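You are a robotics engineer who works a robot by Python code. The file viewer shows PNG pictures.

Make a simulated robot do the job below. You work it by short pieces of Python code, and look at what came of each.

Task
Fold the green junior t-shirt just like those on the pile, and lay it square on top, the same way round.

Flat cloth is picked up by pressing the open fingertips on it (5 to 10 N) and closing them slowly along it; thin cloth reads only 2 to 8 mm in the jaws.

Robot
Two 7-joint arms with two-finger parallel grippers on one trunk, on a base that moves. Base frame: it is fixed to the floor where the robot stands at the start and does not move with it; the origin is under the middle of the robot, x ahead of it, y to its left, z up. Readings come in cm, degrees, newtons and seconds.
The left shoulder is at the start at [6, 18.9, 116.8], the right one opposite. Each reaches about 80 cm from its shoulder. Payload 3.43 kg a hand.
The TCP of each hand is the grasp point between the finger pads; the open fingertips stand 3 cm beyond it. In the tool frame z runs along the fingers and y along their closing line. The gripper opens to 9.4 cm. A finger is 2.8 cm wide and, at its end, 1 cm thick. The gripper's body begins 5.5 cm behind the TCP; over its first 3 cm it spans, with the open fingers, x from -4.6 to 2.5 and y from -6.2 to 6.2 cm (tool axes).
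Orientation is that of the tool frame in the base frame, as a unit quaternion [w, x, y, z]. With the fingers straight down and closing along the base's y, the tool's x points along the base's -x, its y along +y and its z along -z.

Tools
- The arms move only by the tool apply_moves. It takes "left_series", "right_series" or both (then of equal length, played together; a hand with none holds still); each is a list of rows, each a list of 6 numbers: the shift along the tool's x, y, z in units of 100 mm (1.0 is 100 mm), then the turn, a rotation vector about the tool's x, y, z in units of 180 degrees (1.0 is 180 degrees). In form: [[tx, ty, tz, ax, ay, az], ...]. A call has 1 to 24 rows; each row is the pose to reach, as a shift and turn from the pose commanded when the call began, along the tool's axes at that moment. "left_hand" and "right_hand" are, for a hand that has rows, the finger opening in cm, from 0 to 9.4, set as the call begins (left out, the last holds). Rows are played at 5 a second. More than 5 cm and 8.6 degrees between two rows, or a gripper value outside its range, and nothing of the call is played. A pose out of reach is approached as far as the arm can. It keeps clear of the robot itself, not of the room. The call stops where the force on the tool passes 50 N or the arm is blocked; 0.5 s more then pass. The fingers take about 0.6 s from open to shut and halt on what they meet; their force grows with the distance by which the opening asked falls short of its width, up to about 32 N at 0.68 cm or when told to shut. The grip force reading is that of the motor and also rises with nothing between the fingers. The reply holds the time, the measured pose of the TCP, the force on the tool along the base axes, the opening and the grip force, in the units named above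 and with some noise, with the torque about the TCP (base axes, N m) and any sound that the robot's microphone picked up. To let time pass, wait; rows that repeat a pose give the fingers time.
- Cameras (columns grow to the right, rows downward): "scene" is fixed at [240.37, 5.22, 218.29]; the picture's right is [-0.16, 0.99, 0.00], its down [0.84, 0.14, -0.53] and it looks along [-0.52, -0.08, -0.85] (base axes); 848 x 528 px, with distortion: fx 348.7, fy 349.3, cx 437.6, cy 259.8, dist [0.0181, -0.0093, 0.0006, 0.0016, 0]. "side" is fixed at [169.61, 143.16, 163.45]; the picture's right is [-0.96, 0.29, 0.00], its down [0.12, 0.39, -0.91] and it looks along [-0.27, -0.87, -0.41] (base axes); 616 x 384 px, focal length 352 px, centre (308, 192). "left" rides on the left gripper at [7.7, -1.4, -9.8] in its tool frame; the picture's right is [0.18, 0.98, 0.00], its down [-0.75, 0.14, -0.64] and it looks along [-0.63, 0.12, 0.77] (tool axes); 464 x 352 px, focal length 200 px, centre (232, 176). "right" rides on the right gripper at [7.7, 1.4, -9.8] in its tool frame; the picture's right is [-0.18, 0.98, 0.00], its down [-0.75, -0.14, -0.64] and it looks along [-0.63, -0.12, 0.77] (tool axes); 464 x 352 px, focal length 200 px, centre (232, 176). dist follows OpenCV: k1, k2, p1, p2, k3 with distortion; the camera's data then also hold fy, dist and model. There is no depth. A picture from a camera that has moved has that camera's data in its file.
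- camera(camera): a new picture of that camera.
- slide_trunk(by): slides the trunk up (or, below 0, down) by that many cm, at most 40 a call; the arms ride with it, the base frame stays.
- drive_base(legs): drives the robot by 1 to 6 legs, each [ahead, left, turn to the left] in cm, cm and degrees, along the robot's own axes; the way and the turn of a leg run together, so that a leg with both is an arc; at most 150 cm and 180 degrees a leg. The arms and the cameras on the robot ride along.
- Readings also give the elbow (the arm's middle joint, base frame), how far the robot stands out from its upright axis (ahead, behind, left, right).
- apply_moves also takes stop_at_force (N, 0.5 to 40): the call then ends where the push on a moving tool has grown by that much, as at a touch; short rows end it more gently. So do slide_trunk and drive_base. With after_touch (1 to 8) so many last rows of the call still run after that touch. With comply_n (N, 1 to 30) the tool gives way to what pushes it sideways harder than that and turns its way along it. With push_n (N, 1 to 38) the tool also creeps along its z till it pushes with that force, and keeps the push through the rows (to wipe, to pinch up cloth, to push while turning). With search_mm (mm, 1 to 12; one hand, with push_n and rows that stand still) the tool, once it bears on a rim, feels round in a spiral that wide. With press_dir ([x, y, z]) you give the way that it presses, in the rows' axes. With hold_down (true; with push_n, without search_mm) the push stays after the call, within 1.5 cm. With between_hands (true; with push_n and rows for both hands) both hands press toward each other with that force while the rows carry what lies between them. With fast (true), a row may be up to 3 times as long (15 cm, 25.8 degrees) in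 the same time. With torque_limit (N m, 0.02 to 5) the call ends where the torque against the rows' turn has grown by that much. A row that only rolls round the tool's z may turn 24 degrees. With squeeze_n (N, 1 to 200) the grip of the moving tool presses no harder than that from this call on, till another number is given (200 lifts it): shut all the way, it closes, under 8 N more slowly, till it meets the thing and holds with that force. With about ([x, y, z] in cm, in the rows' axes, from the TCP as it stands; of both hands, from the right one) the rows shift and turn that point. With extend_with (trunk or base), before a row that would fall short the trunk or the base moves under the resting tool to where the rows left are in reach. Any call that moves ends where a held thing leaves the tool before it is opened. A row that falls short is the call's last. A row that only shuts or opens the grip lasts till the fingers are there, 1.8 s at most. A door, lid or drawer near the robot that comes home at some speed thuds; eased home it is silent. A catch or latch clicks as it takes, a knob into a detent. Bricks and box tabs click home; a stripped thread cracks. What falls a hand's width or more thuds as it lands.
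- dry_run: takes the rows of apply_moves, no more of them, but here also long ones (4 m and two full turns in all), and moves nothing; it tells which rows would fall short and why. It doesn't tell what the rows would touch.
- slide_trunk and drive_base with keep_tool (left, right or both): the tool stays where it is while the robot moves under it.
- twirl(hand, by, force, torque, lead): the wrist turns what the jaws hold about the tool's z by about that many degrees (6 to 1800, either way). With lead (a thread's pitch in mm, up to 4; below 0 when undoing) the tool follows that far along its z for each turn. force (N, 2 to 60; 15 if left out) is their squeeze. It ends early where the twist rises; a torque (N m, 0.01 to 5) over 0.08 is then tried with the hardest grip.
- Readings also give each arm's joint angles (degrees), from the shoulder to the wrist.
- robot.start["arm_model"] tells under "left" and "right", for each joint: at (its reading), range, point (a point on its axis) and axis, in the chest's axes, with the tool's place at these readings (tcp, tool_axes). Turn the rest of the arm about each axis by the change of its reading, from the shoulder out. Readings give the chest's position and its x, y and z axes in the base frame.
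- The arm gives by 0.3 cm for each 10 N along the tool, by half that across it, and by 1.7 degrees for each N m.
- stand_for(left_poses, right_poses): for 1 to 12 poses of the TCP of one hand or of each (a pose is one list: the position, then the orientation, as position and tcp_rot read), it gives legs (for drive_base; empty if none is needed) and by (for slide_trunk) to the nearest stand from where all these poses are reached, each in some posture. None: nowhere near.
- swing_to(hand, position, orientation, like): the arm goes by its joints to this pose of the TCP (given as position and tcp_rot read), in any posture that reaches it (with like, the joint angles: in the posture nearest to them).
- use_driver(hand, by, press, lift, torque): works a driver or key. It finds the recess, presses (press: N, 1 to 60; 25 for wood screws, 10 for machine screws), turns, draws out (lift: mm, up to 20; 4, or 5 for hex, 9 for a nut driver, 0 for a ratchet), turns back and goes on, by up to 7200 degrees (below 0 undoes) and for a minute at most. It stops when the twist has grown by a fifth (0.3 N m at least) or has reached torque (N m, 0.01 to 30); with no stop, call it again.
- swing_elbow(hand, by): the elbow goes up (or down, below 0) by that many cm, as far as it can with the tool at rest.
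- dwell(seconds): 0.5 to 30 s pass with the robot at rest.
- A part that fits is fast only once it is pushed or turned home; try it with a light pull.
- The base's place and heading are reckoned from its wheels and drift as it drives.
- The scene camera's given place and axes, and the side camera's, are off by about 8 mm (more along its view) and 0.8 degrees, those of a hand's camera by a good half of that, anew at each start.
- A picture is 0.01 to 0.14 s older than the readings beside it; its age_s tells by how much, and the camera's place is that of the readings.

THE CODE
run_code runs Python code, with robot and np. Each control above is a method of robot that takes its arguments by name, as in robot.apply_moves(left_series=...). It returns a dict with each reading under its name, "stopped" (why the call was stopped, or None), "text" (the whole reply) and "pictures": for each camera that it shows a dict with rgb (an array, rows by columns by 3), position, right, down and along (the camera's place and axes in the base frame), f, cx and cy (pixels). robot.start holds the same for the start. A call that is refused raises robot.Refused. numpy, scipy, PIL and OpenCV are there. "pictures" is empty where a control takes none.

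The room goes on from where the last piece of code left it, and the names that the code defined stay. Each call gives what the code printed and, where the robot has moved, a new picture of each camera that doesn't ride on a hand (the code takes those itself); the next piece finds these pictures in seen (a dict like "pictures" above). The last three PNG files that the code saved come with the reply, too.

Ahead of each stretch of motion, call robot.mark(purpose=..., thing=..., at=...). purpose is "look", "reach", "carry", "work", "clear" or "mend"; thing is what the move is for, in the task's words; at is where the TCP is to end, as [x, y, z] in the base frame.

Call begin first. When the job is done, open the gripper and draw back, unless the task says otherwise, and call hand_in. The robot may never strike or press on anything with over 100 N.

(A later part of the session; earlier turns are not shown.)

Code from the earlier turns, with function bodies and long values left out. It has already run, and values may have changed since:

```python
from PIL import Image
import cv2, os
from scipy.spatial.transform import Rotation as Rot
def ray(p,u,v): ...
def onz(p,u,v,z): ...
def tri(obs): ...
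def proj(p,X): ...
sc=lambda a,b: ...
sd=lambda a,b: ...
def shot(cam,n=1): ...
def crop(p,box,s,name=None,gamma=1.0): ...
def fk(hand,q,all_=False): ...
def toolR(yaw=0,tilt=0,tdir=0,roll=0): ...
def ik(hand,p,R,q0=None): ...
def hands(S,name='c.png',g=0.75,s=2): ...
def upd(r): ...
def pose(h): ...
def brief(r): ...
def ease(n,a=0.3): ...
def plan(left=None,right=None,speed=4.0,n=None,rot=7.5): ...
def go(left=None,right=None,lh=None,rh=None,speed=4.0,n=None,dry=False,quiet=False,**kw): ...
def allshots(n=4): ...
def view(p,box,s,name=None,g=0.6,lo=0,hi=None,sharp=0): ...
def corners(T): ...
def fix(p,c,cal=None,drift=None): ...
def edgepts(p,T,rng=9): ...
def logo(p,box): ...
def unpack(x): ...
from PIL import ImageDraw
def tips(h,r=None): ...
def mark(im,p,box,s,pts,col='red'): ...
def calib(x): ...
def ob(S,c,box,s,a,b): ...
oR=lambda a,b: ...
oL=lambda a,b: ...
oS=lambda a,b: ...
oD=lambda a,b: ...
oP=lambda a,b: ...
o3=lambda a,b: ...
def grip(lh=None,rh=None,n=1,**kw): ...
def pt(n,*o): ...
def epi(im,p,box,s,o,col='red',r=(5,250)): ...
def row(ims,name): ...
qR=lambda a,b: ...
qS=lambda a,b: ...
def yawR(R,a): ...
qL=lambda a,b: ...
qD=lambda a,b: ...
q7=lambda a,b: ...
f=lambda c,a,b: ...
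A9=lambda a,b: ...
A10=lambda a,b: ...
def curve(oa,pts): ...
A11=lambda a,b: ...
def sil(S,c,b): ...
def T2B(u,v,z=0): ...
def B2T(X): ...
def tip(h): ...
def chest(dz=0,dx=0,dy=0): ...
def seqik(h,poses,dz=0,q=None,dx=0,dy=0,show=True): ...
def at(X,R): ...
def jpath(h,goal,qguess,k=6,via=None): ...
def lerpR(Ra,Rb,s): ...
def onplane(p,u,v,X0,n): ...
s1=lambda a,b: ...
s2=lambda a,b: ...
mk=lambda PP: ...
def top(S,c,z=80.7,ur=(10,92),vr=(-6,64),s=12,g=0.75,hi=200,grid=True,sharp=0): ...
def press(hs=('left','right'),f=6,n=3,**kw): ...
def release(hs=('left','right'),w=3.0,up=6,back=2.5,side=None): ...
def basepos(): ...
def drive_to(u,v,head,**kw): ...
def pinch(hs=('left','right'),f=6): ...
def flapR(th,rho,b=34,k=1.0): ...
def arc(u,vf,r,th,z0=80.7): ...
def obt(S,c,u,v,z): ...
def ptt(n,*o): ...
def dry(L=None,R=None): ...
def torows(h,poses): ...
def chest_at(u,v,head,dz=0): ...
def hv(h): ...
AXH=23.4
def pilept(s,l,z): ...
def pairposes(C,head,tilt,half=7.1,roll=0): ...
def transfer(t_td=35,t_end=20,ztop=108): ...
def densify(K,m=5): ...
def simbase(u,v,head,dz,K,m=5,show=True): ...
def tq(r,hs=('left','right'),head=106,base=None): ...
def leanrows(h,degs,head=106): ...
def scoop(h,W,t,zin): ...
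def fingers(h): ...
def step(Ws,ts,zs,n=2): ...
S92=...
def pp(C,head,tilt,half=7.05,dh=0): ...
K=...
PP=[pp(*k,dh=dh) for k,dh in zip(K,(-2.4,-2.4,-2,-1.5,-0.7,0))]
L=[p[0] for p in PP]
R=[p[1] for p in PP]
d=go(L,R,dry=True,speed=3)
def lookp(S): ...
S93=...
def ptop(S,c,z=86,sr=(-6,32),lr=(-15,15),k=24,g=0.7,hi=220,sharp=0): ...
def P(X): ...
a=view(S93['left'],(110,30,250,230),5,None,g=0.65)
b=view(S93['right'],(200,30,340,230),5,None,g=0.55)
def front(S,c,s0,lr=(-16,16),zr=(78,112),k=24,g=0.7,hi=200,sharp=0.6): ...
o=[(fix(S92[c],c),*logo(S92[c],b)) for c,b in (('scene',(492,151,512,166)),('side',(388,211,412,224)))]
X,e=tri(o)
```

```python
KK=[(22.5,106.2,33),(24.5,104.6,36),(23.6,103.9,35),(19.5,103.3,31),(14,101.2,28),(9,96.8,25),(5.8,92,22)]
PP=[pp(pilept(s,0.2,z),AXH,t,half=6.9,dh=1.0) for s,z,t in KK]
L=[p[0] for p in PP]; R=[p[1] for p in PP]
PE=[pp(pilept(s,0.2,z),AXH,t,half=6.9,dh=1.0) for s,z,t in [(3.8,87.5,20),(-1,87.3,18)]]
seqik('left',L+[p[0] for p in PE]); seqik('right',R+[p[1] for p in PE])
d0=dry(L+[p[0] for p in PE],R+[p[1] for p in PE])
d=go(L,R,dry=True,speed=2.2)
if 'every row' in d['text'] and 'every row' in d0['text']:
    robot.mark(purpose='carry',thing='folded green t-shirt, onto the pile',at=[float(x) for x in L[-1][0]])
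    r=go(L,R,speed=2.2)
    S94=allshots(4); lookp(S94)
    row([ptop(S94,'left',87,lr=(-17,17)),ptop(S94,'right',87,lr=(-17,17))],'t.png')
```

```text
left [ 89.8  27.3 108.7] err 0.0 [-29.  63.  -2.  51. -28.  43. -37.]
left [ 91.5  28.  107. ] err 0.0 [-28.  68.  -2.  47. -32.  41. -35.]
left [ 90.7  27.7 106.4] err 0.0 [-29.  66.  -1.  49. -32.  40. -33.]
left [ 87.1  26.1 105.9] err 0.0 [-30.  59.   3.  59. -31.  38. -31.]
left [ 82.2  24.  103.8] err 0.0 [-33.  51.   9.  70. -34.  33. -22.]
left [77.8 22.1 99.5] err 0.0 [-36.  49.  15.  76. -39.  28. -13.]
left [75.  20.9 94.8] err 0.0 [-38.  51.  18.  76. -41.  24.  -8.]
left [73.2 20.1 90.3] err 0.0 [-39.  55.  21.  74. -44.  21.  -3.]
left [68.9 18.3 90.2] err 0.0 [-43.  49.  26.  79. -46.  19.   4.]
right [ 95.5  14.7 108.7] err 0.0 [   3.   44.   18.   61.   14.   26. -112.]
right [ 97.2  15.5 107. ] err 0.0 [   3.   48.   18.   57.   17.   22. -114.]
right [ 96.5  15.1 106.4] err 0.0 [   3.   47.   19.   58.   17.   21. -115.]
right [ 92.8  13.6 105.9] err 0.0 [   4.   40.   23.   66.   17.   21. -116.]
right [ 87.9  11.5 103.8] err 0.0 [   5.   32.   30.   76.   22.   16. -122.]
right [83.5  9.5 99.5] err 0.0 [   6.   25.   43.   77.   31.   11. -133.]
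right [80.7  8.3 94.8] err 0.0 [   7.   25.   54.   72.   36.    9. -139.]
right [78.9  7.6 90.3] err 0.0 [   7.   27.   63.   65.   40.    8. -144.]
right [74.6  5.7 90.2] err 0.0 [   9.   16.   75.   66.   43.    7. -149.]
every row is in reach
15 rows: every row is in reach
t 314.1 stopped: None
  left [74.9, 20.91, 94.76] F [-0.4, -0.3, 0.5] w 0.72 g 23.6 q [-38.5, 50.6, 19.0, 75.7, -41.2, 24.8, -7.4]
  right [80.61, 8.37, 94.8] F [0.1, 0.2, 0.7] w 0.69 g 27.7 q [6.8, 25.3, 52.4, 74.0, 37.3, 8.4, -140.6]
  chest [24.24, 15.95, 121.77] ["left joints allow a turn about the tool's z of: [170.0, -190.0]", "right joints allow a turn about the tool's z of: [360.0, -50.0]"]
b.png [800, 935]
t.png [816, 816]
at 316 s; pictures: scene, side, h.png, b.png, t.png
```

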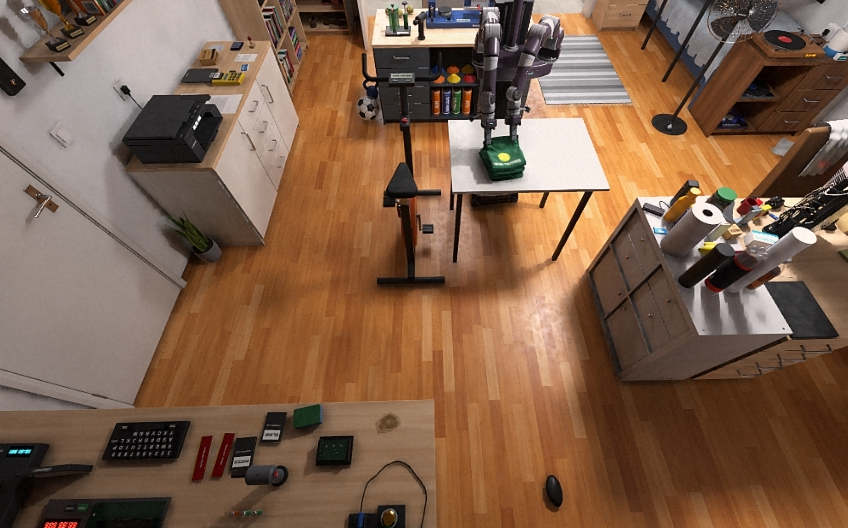

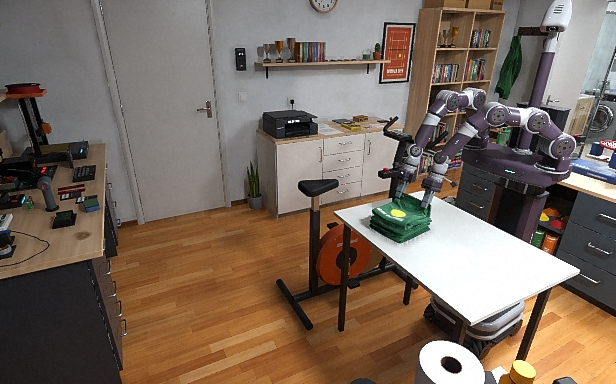

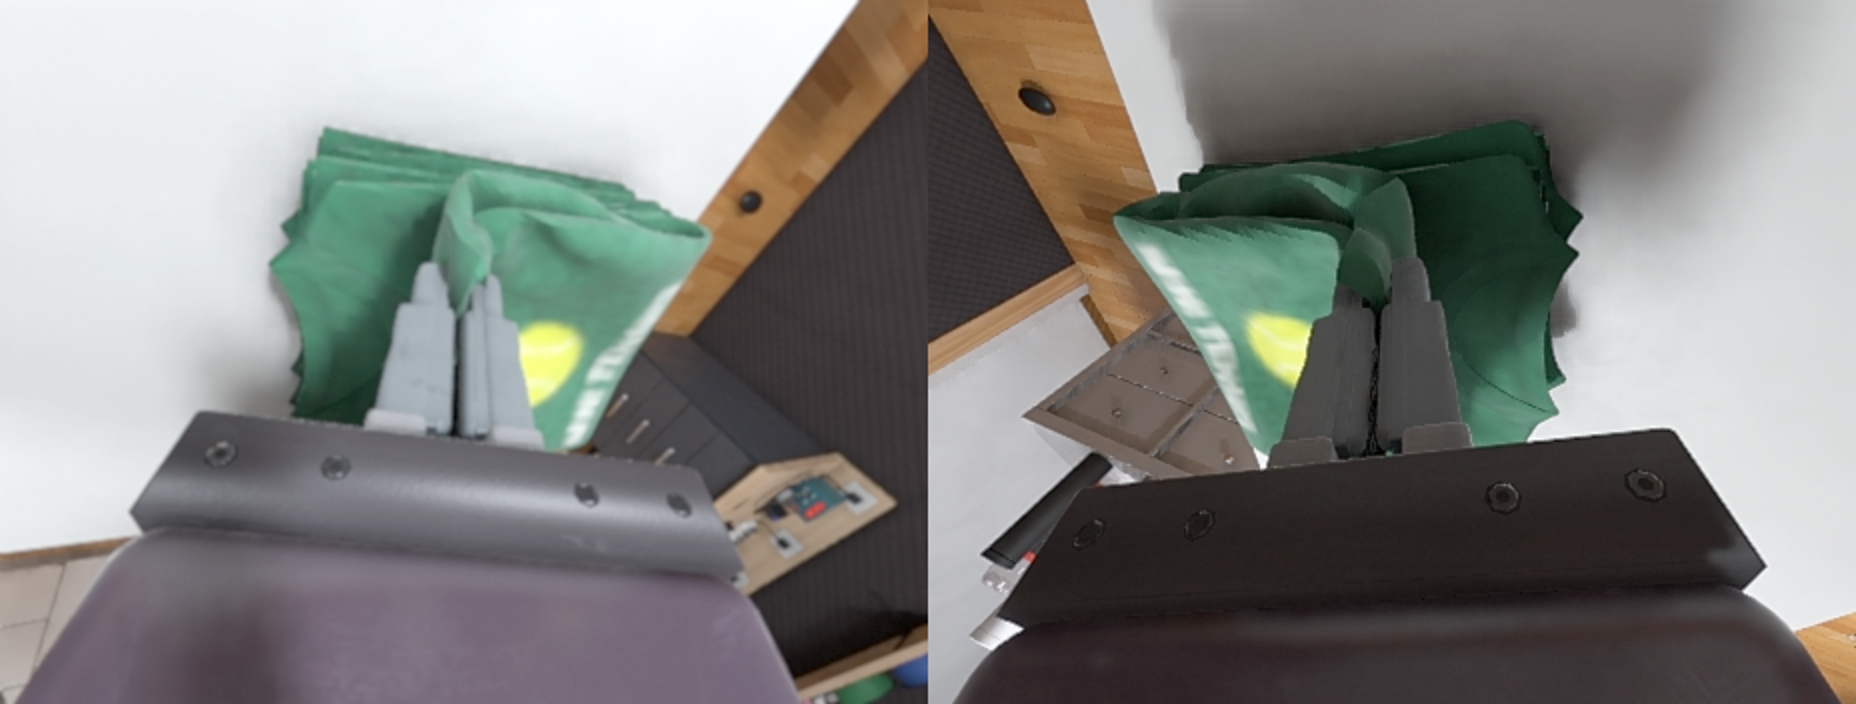

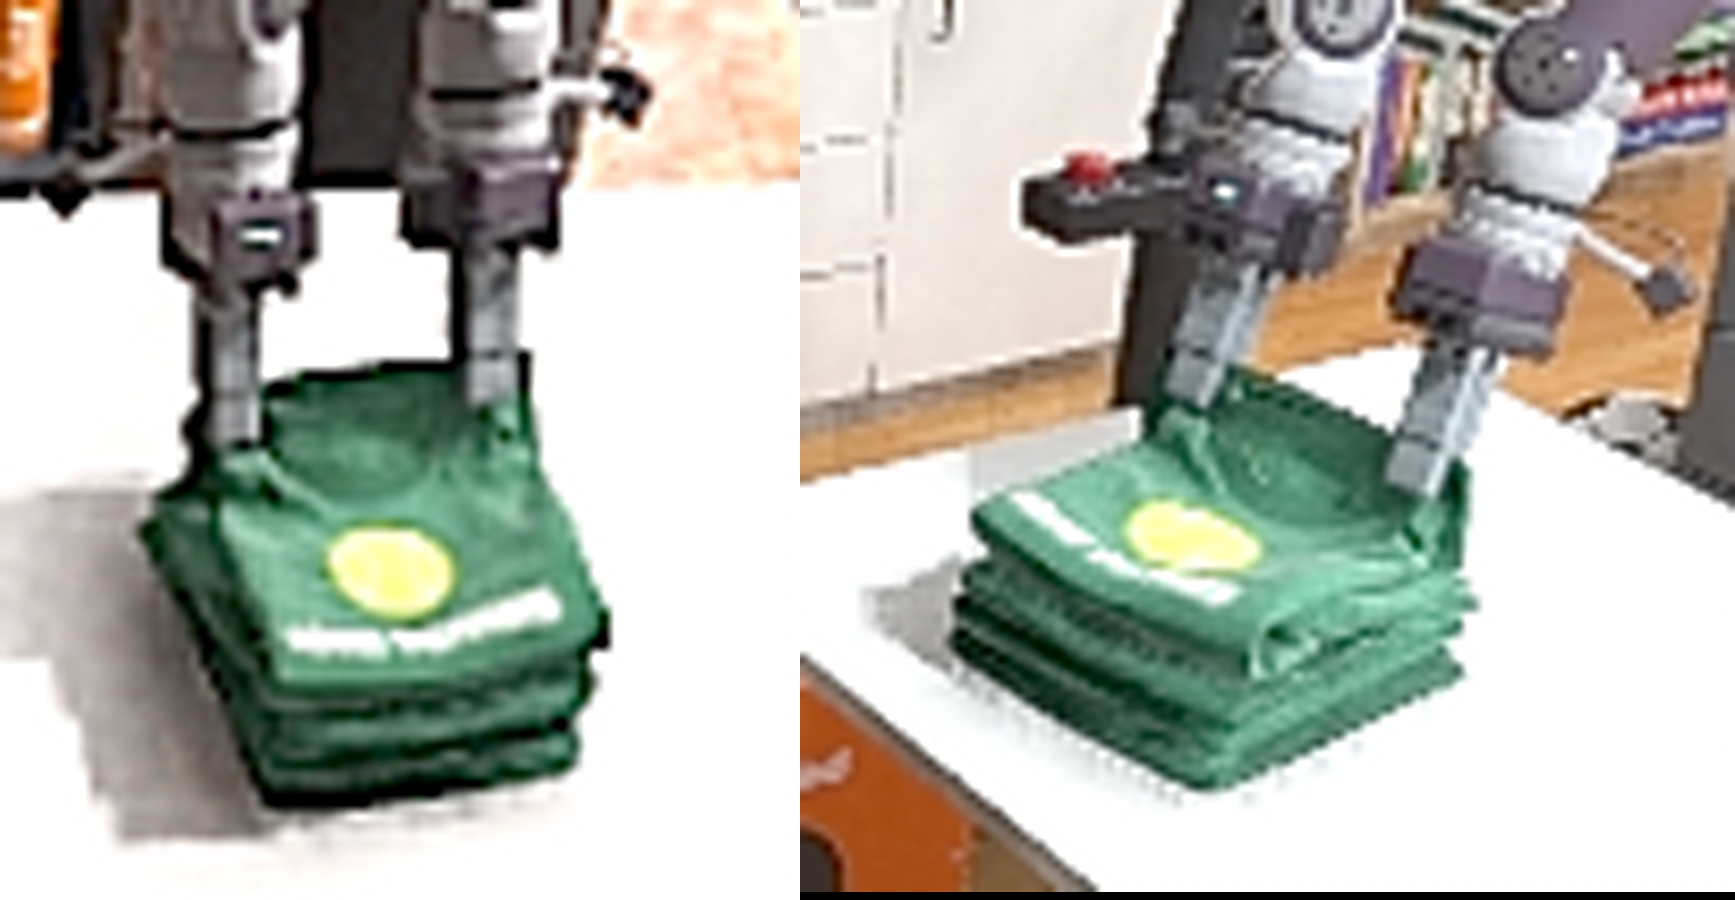

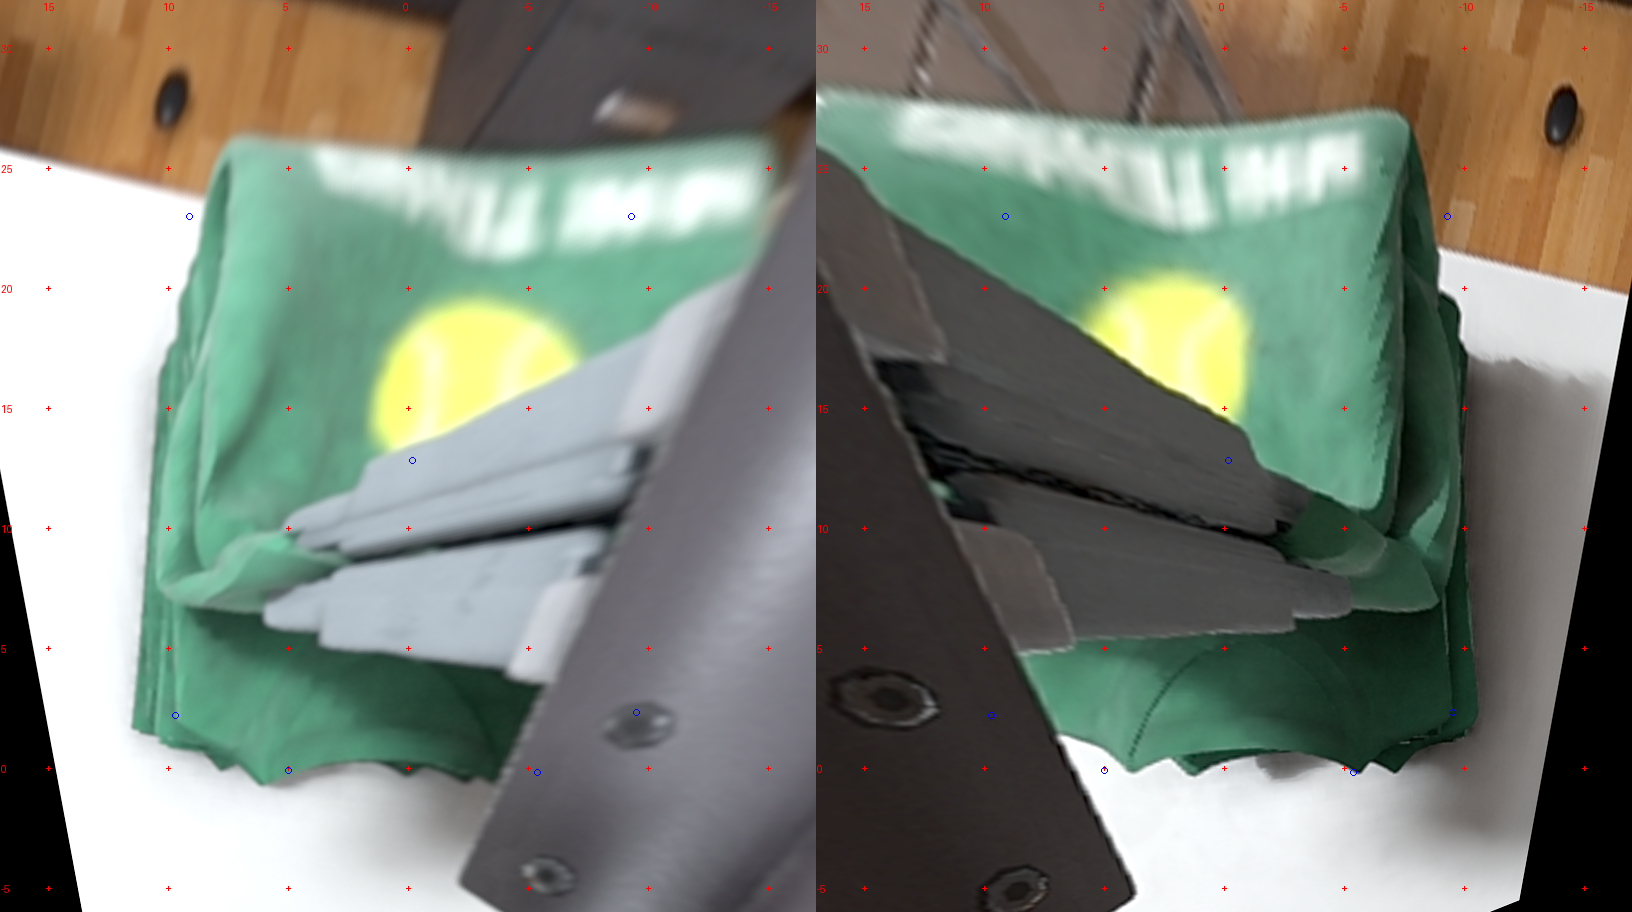

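```python
def plogo(S):
    o=[(fix(S[c],c),*logo(S[c],b)) for c,b in (('scene',(492,147,515,166)),('side',(386,205,412,222)))]
    X,e=tri(o); return P(X),e
print(plogo(S94))
row([ptop(S94,'scene',89,lr=(-17,17),sharp=0.7,hi=200),ptop(S94,'side',89,lr=(-17,17),hi=200)],'t2.png')
row([ptop(S94,'left',85.3,lr=(-17,17)),ptop(S94,'right',85.3,lr=(-17,17))],'t.png')
row([ptop(S94,'left',89,lr=(-17,17)),ptop(S94,'right',89,lr=(-17,17))],'t3.png')
print(P(tip('left')),P(tip('right')),[P(S94[c]['position']) for c in ('left','right')])
```

```text
(array([14.85, -0.35, 88.93]), [0.03, 0.03])
t2.png [816, 816]
t.png [816, 816]
t3.png [816, 816]
[ 5.64  7.18 91.98] [ 5.9  -6.64 92.02] [array([ -0.6 ,  14.72, 103.27]), array([ -0.36, -14.25, 103.35])]
at 316 s; pictures: t2.png, t.png, t3.png
```

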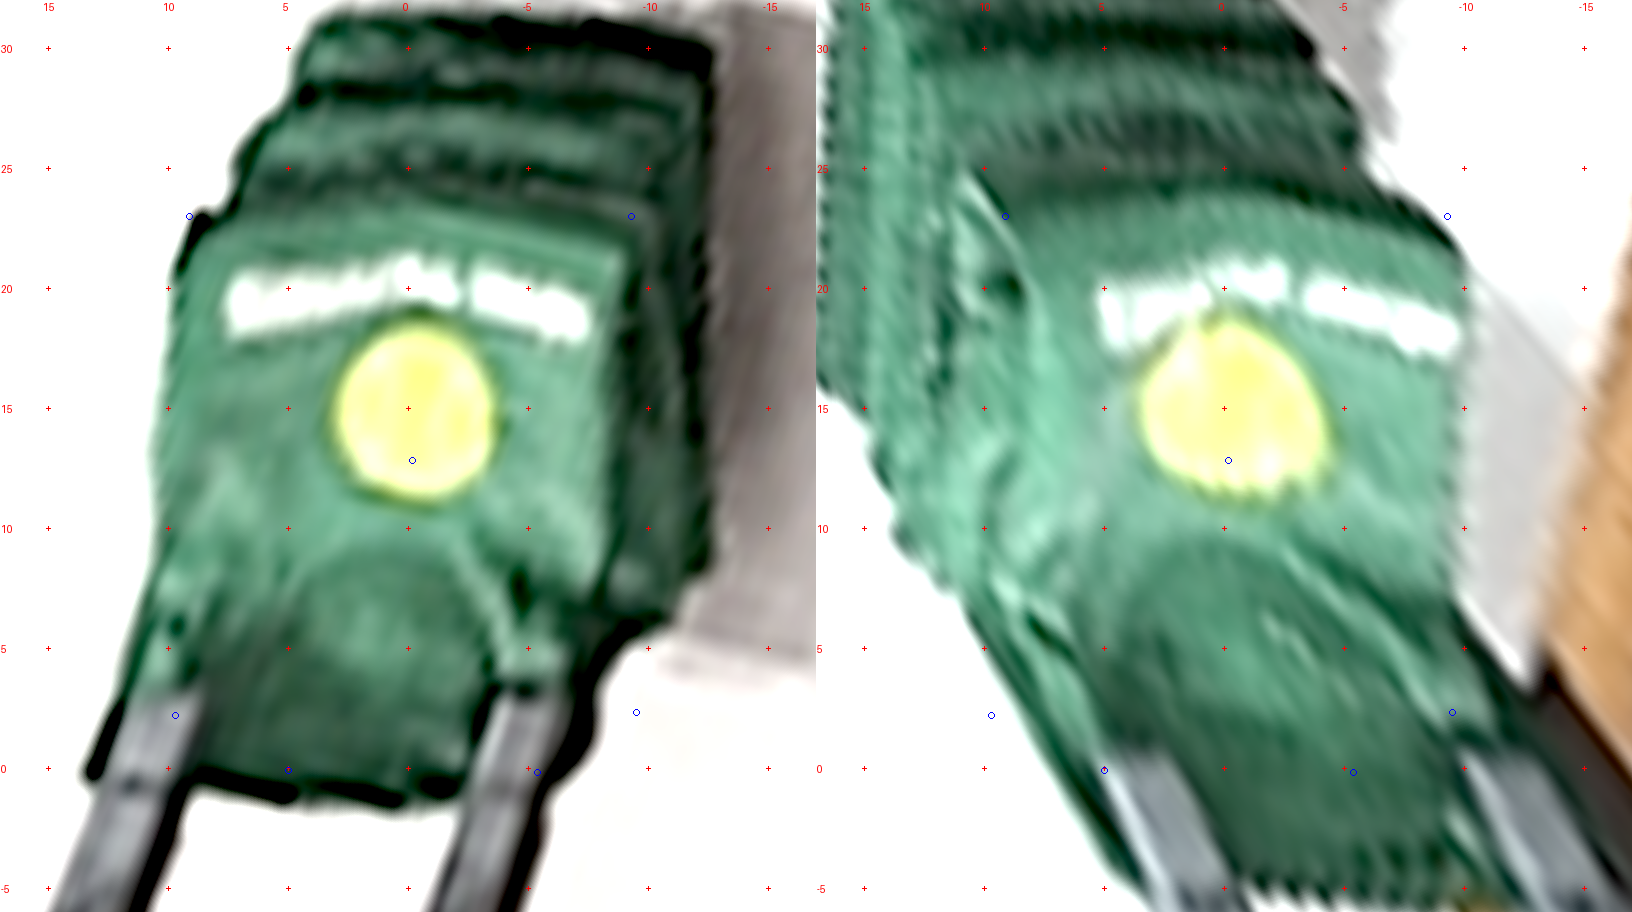

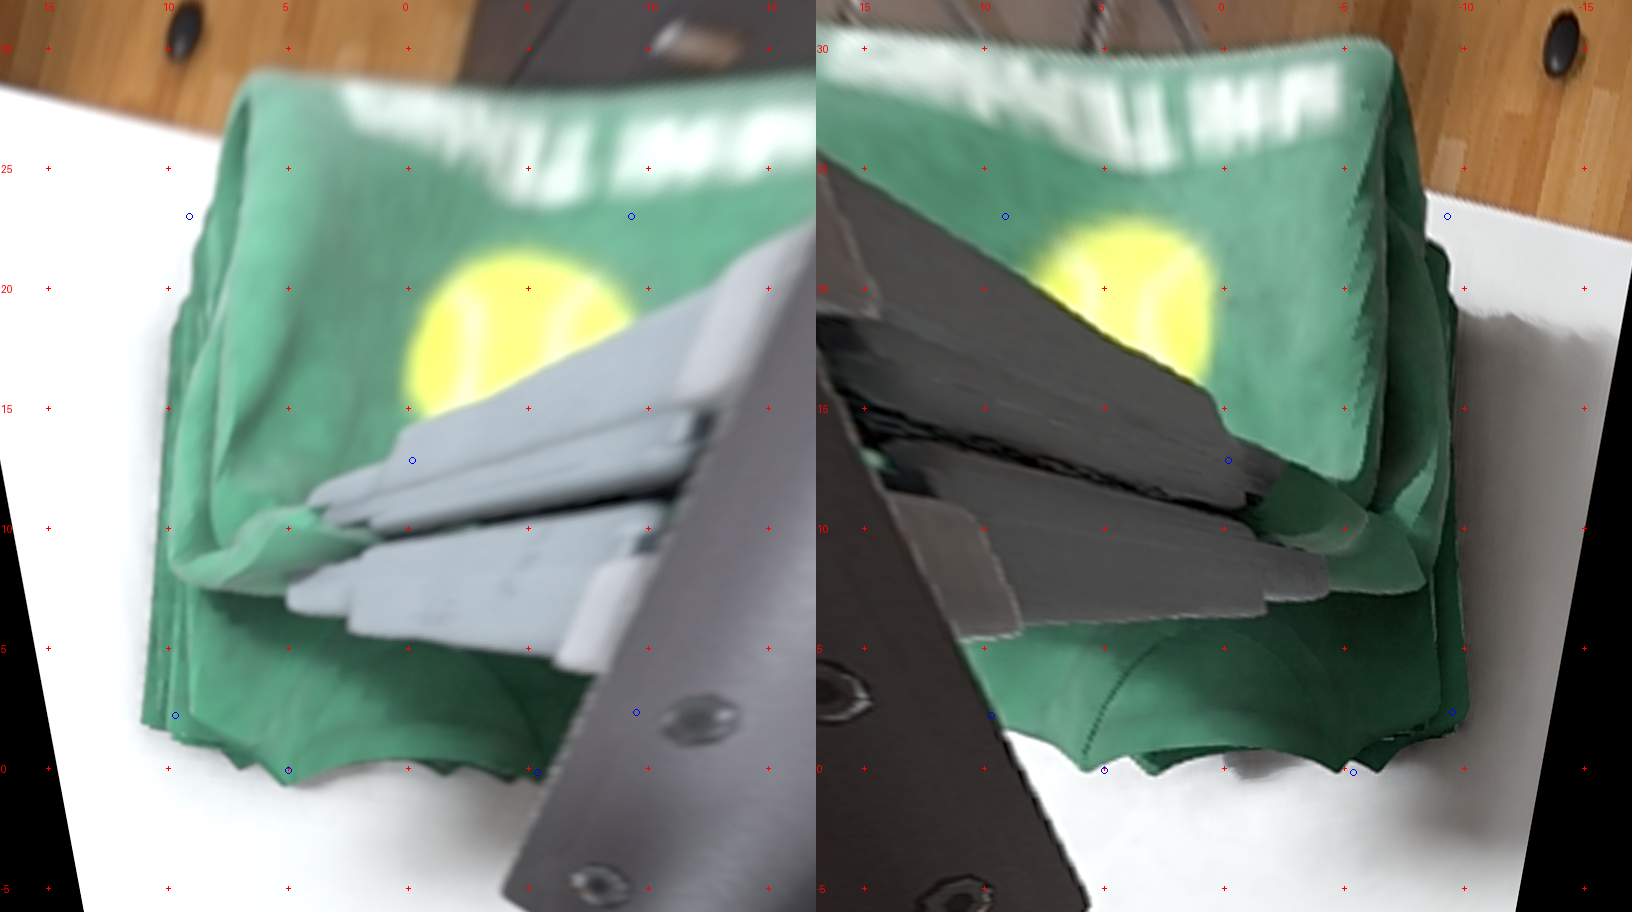

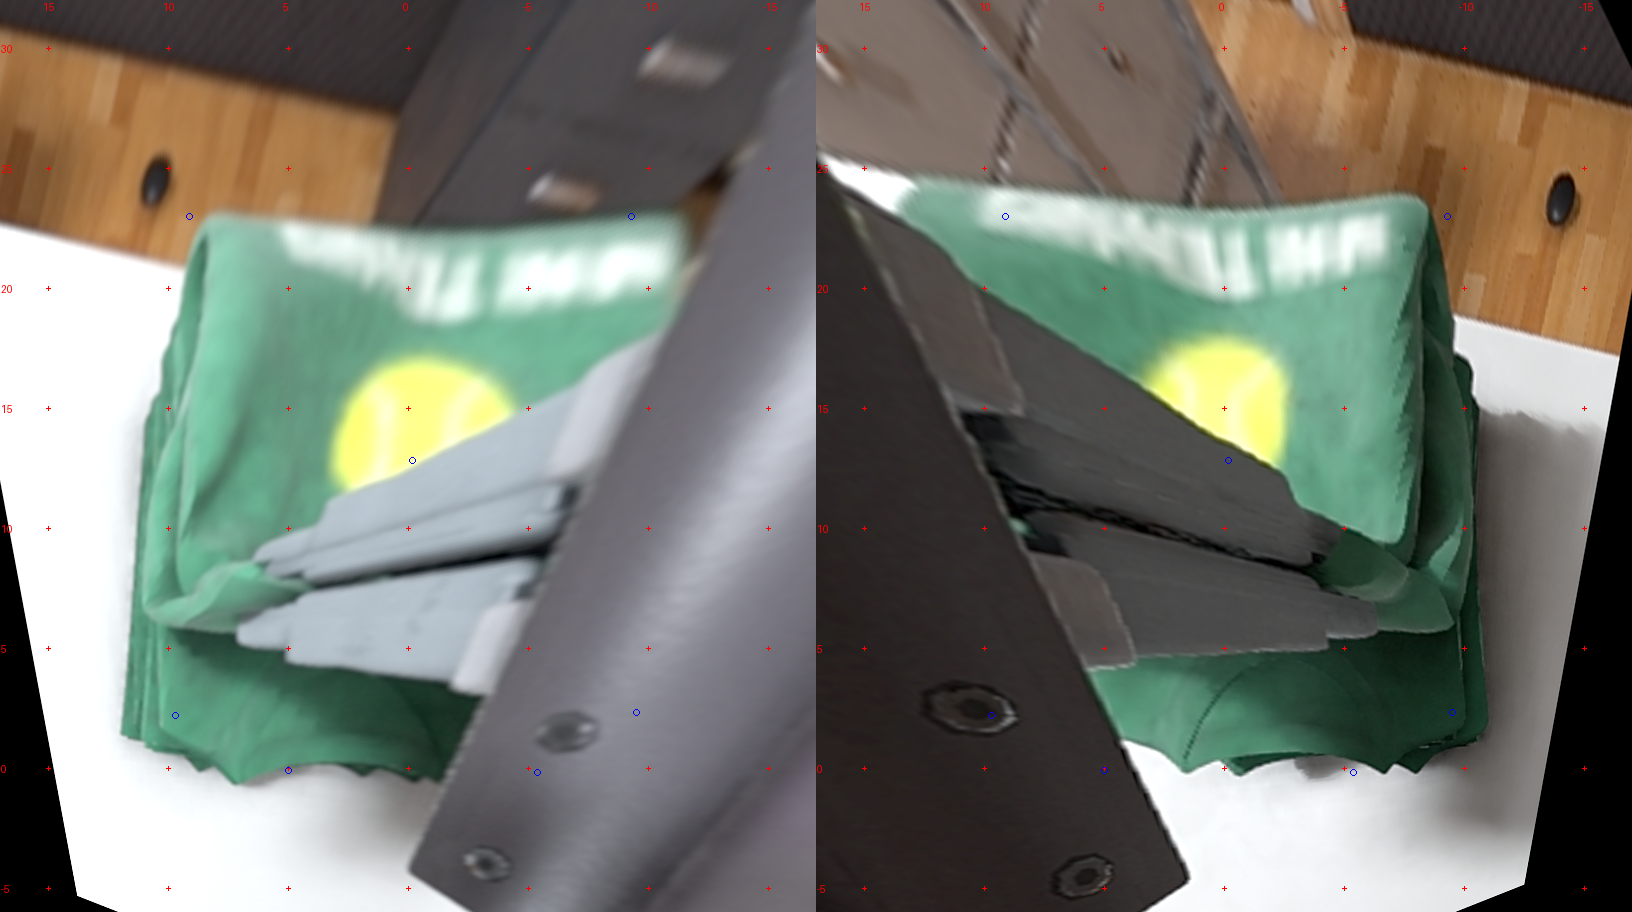

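```python
KK=[(4.3,89.6,21),(3.5,87.4,20)]
PP=[pp(pilept(s,0.1,z),AXH,t,half=6.9,dh=1.3) for s,z,t in KK]
L=[p[0] for p in PP]; R=[p[1] for p in PP]
d=go(L,R,dry=True,speed=1.5)
if 'every row' in d['text']:
    robot.mark(purpose='carry',thing='folded green t-shirt, onto the pile',at=[float(x) for x in L[-1][0]])
    r=go(L,R,speed=1.5)
    S95=allshots(4); lookp(S95); print(plogo(S95),P(tip('left')),P(tip('right')))
    row([ptop(S95,'left',87,lr=(-17,17)),ptop(S95,'right',87,lr=(-17,17))],'t.png')
```

```text
4 rows: every row is in reach
t 316.9 stopped: None
  left [72.83, 19.81, 90.66] F [0.7, -0.3, 7.8] w 0.78 g 24.9 q [-40.0, 53.6, 22.9, 73.6, -45.1, 21.3, -0.9]
  right [78.69, 7.3, 90.75] F [1.4, 1.0, 10.0] w 0.72 g 29.2 q [8.1, 24.7, 65.5, 63.7, 43.2, 8.3, -147.8]
  chest [24.02, 15.95, 121.81] ["left joints allow a turn about the tool's z of: [170.0, -190.0]", "right joints allow a turn about the tool's z of: [360.0, -50.0]"]
b.png [800, 935]
(array([13.27, -0.15, 88.89]), [0.05, 0.05]) [ 3.23  6.95 87.85] [ 3.65 -6.83 87.94]
t.png [816, 816]
at 317 s; pictures: scene, side, h.png, b.png, t.png
```

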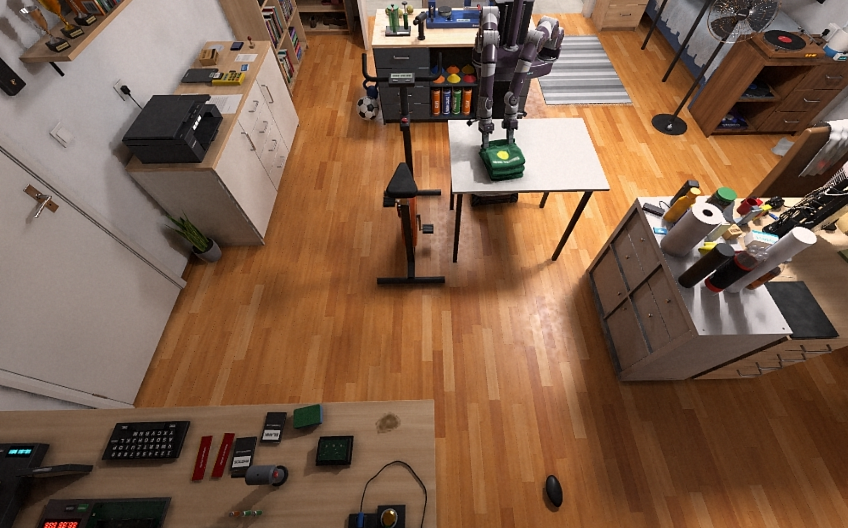

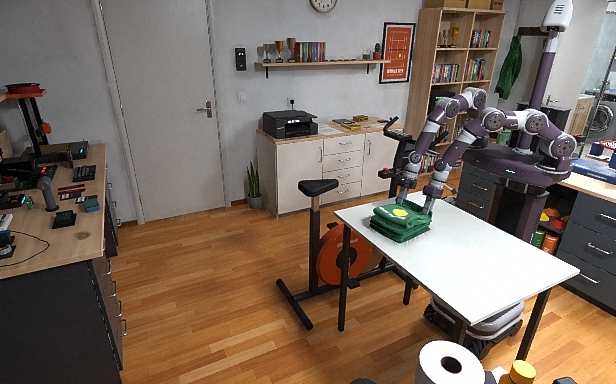

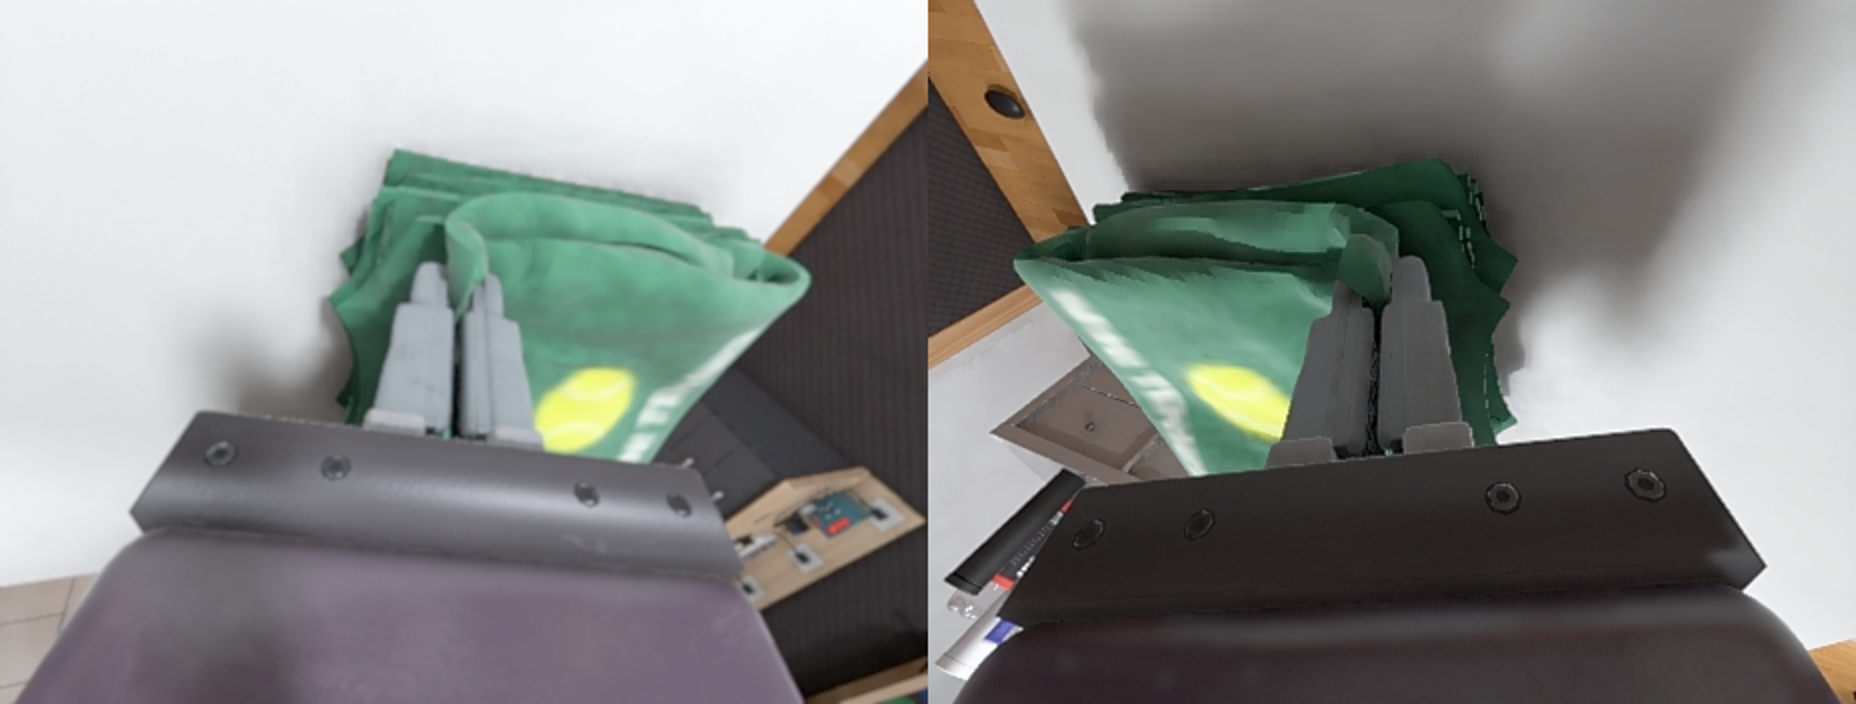

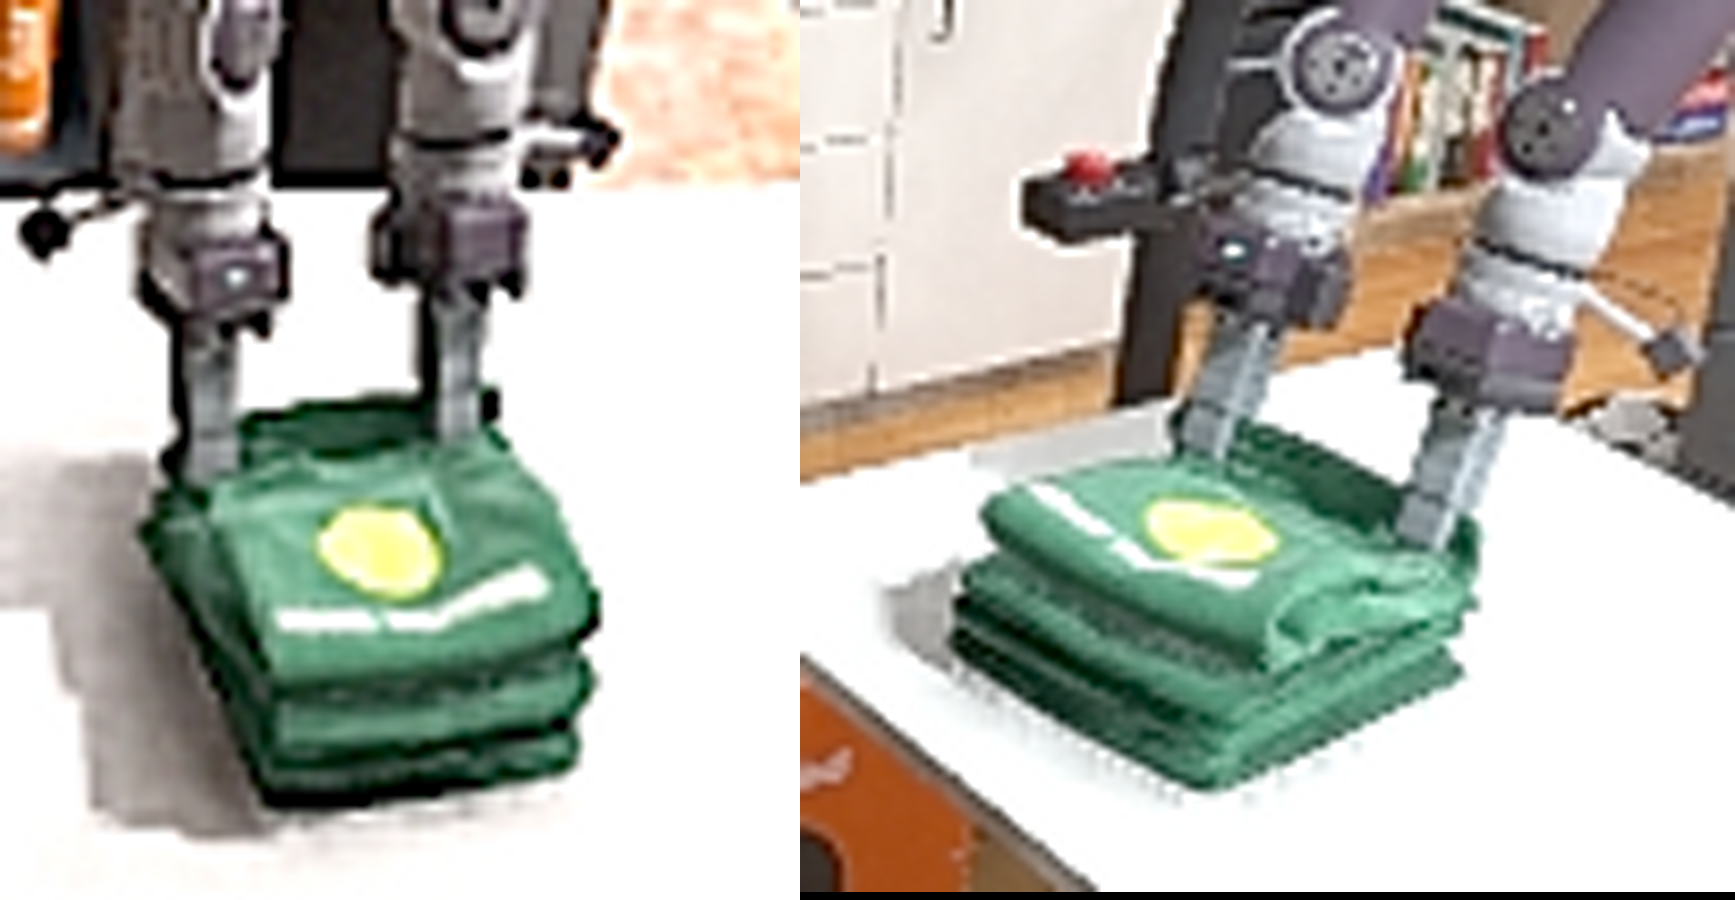

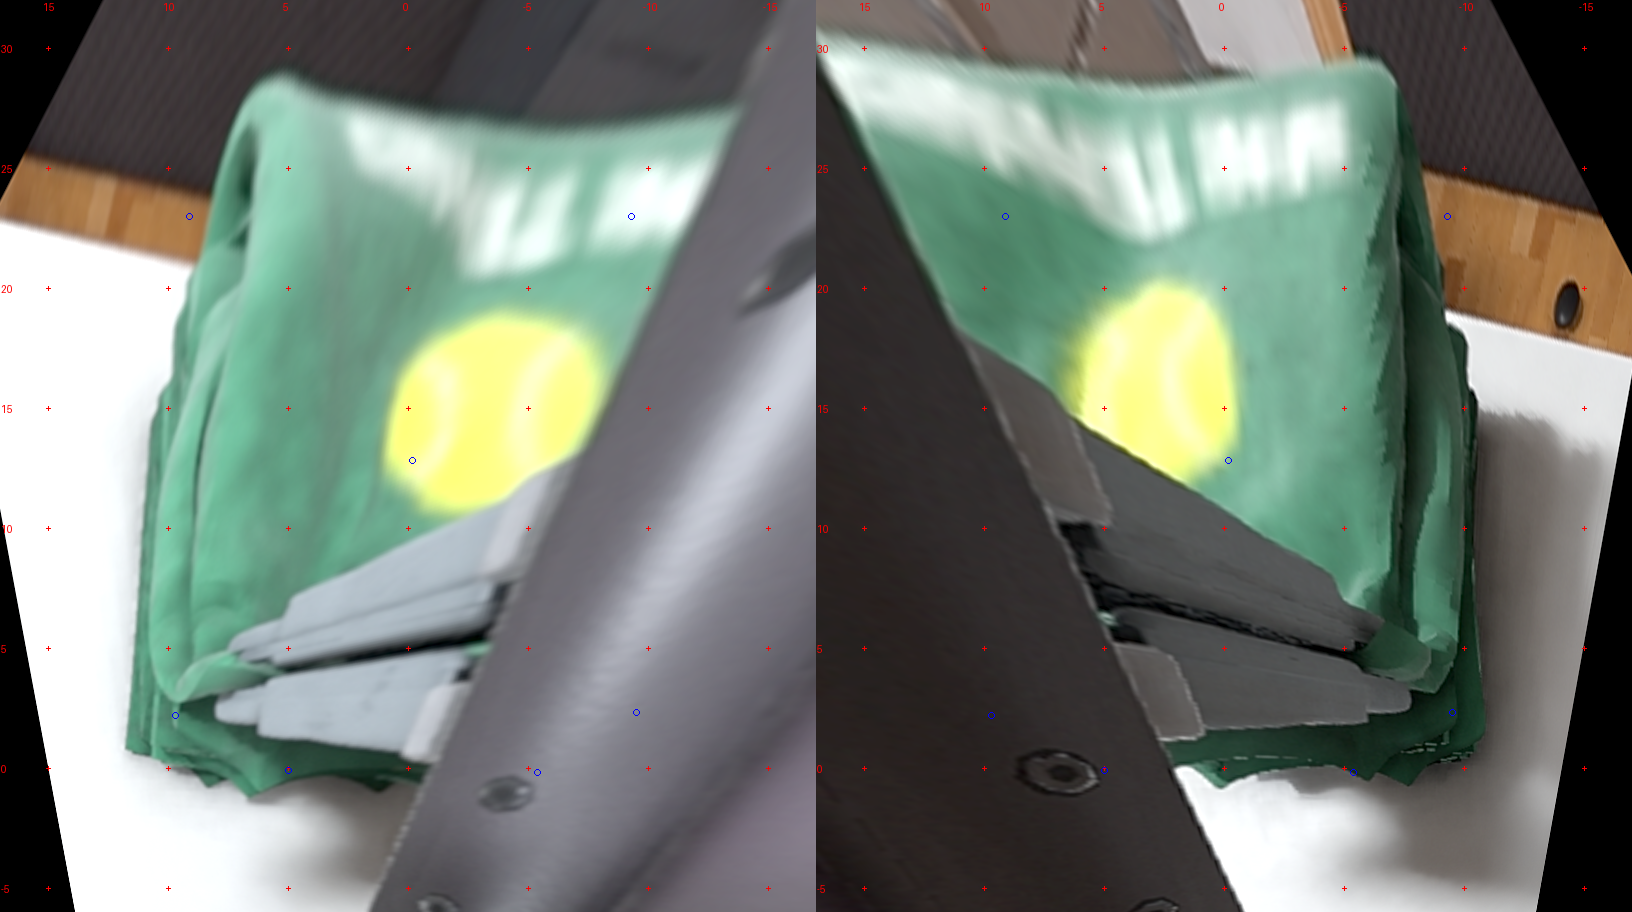

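```python
CMD={'left':L[-1],'right':R[-1]}
def rel(h,poses):
    p,R_=CMD[h]
    return [[float(x) for x in np.r_[R_.T@(q-p)/10,Rot.from_matrix(R_.T@Q).as_rotvec()/np.pi]] for q,Q in poses]
KK=[(3.4,88.2,20),(3.1,88.3,20),(2.3,88.2,19.5),(1.4,88.05,19),(0.5,87.9,18.5),(-0.4,87.75,18)]
PP=[pp(pilept(s,0.1,z),AXH,t,half=6.9,dh=1.3) for s,z,t in KK]
L2=[p[0] for p in PP]; R2=[p[1] for p in PP]
d=robot.dry_run(left_series=rel('left',L2),right_series=rel('right',R2)); print(d['text'])
if 'every row' in d['text']:
    robot.mark(purpose='work',thing='lay the collar of the green t-shirt flat on the pile',at=[float(x) for x in L2[-1][0]])
    r=upd(robot.apply_moves(left_series=rel('left',L2),right_series=rel('right',R2),left_hand=2.2,right_hand=2.2,stop_at_force=12)); brief(r)
    CMD={'left':L2[-1],'right':R2[-1]}
    S96=allshots(4); lookp(S96); print(plogo(S96),P(tip('left')),P(tip('right')))
    a=view(S96['left'],(150,70,310,210),5.7,None,g=0.7,hi=220); b=view(S96['right'],(150,70,310,210),5.7,None,g=0.5); row([a,b],'z.png')
```

```text
every row is in reach
t 319.4 stopped: None
  left [69.39, 18.34, 90.65] F [-0.3, 0.1, 0.4] w 2.16 g 0.2 q [-42.9, 49.5, 25.4, 78.4, -44.0, 20.3, 1.5]
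  right [75.23, 5.79, 90.63] F [-0.3, 0.2, 0.3] w 2.22 g 0.1 q [9.3, 17.8, 71.0, 68.2, 42.7, 7.7, -148.7]
  chest [24.23, 15.93, 121.77] ["left joints allow a turn about the tool's z of: [180.0, -190.0]", "right joints allow a turn about the tool's z of: [360.0, -50.0]"]
b.png [800, 935]
(array([13.25, -0.43, 88.9 ]), [0.03, 0.03]) [-0.64  6.99 87.8 ] [-0.26 -6.85 87.78]
z.png [912, 912]
at 319 s; pictures: scene, side, h.png, b.png, z.png
```

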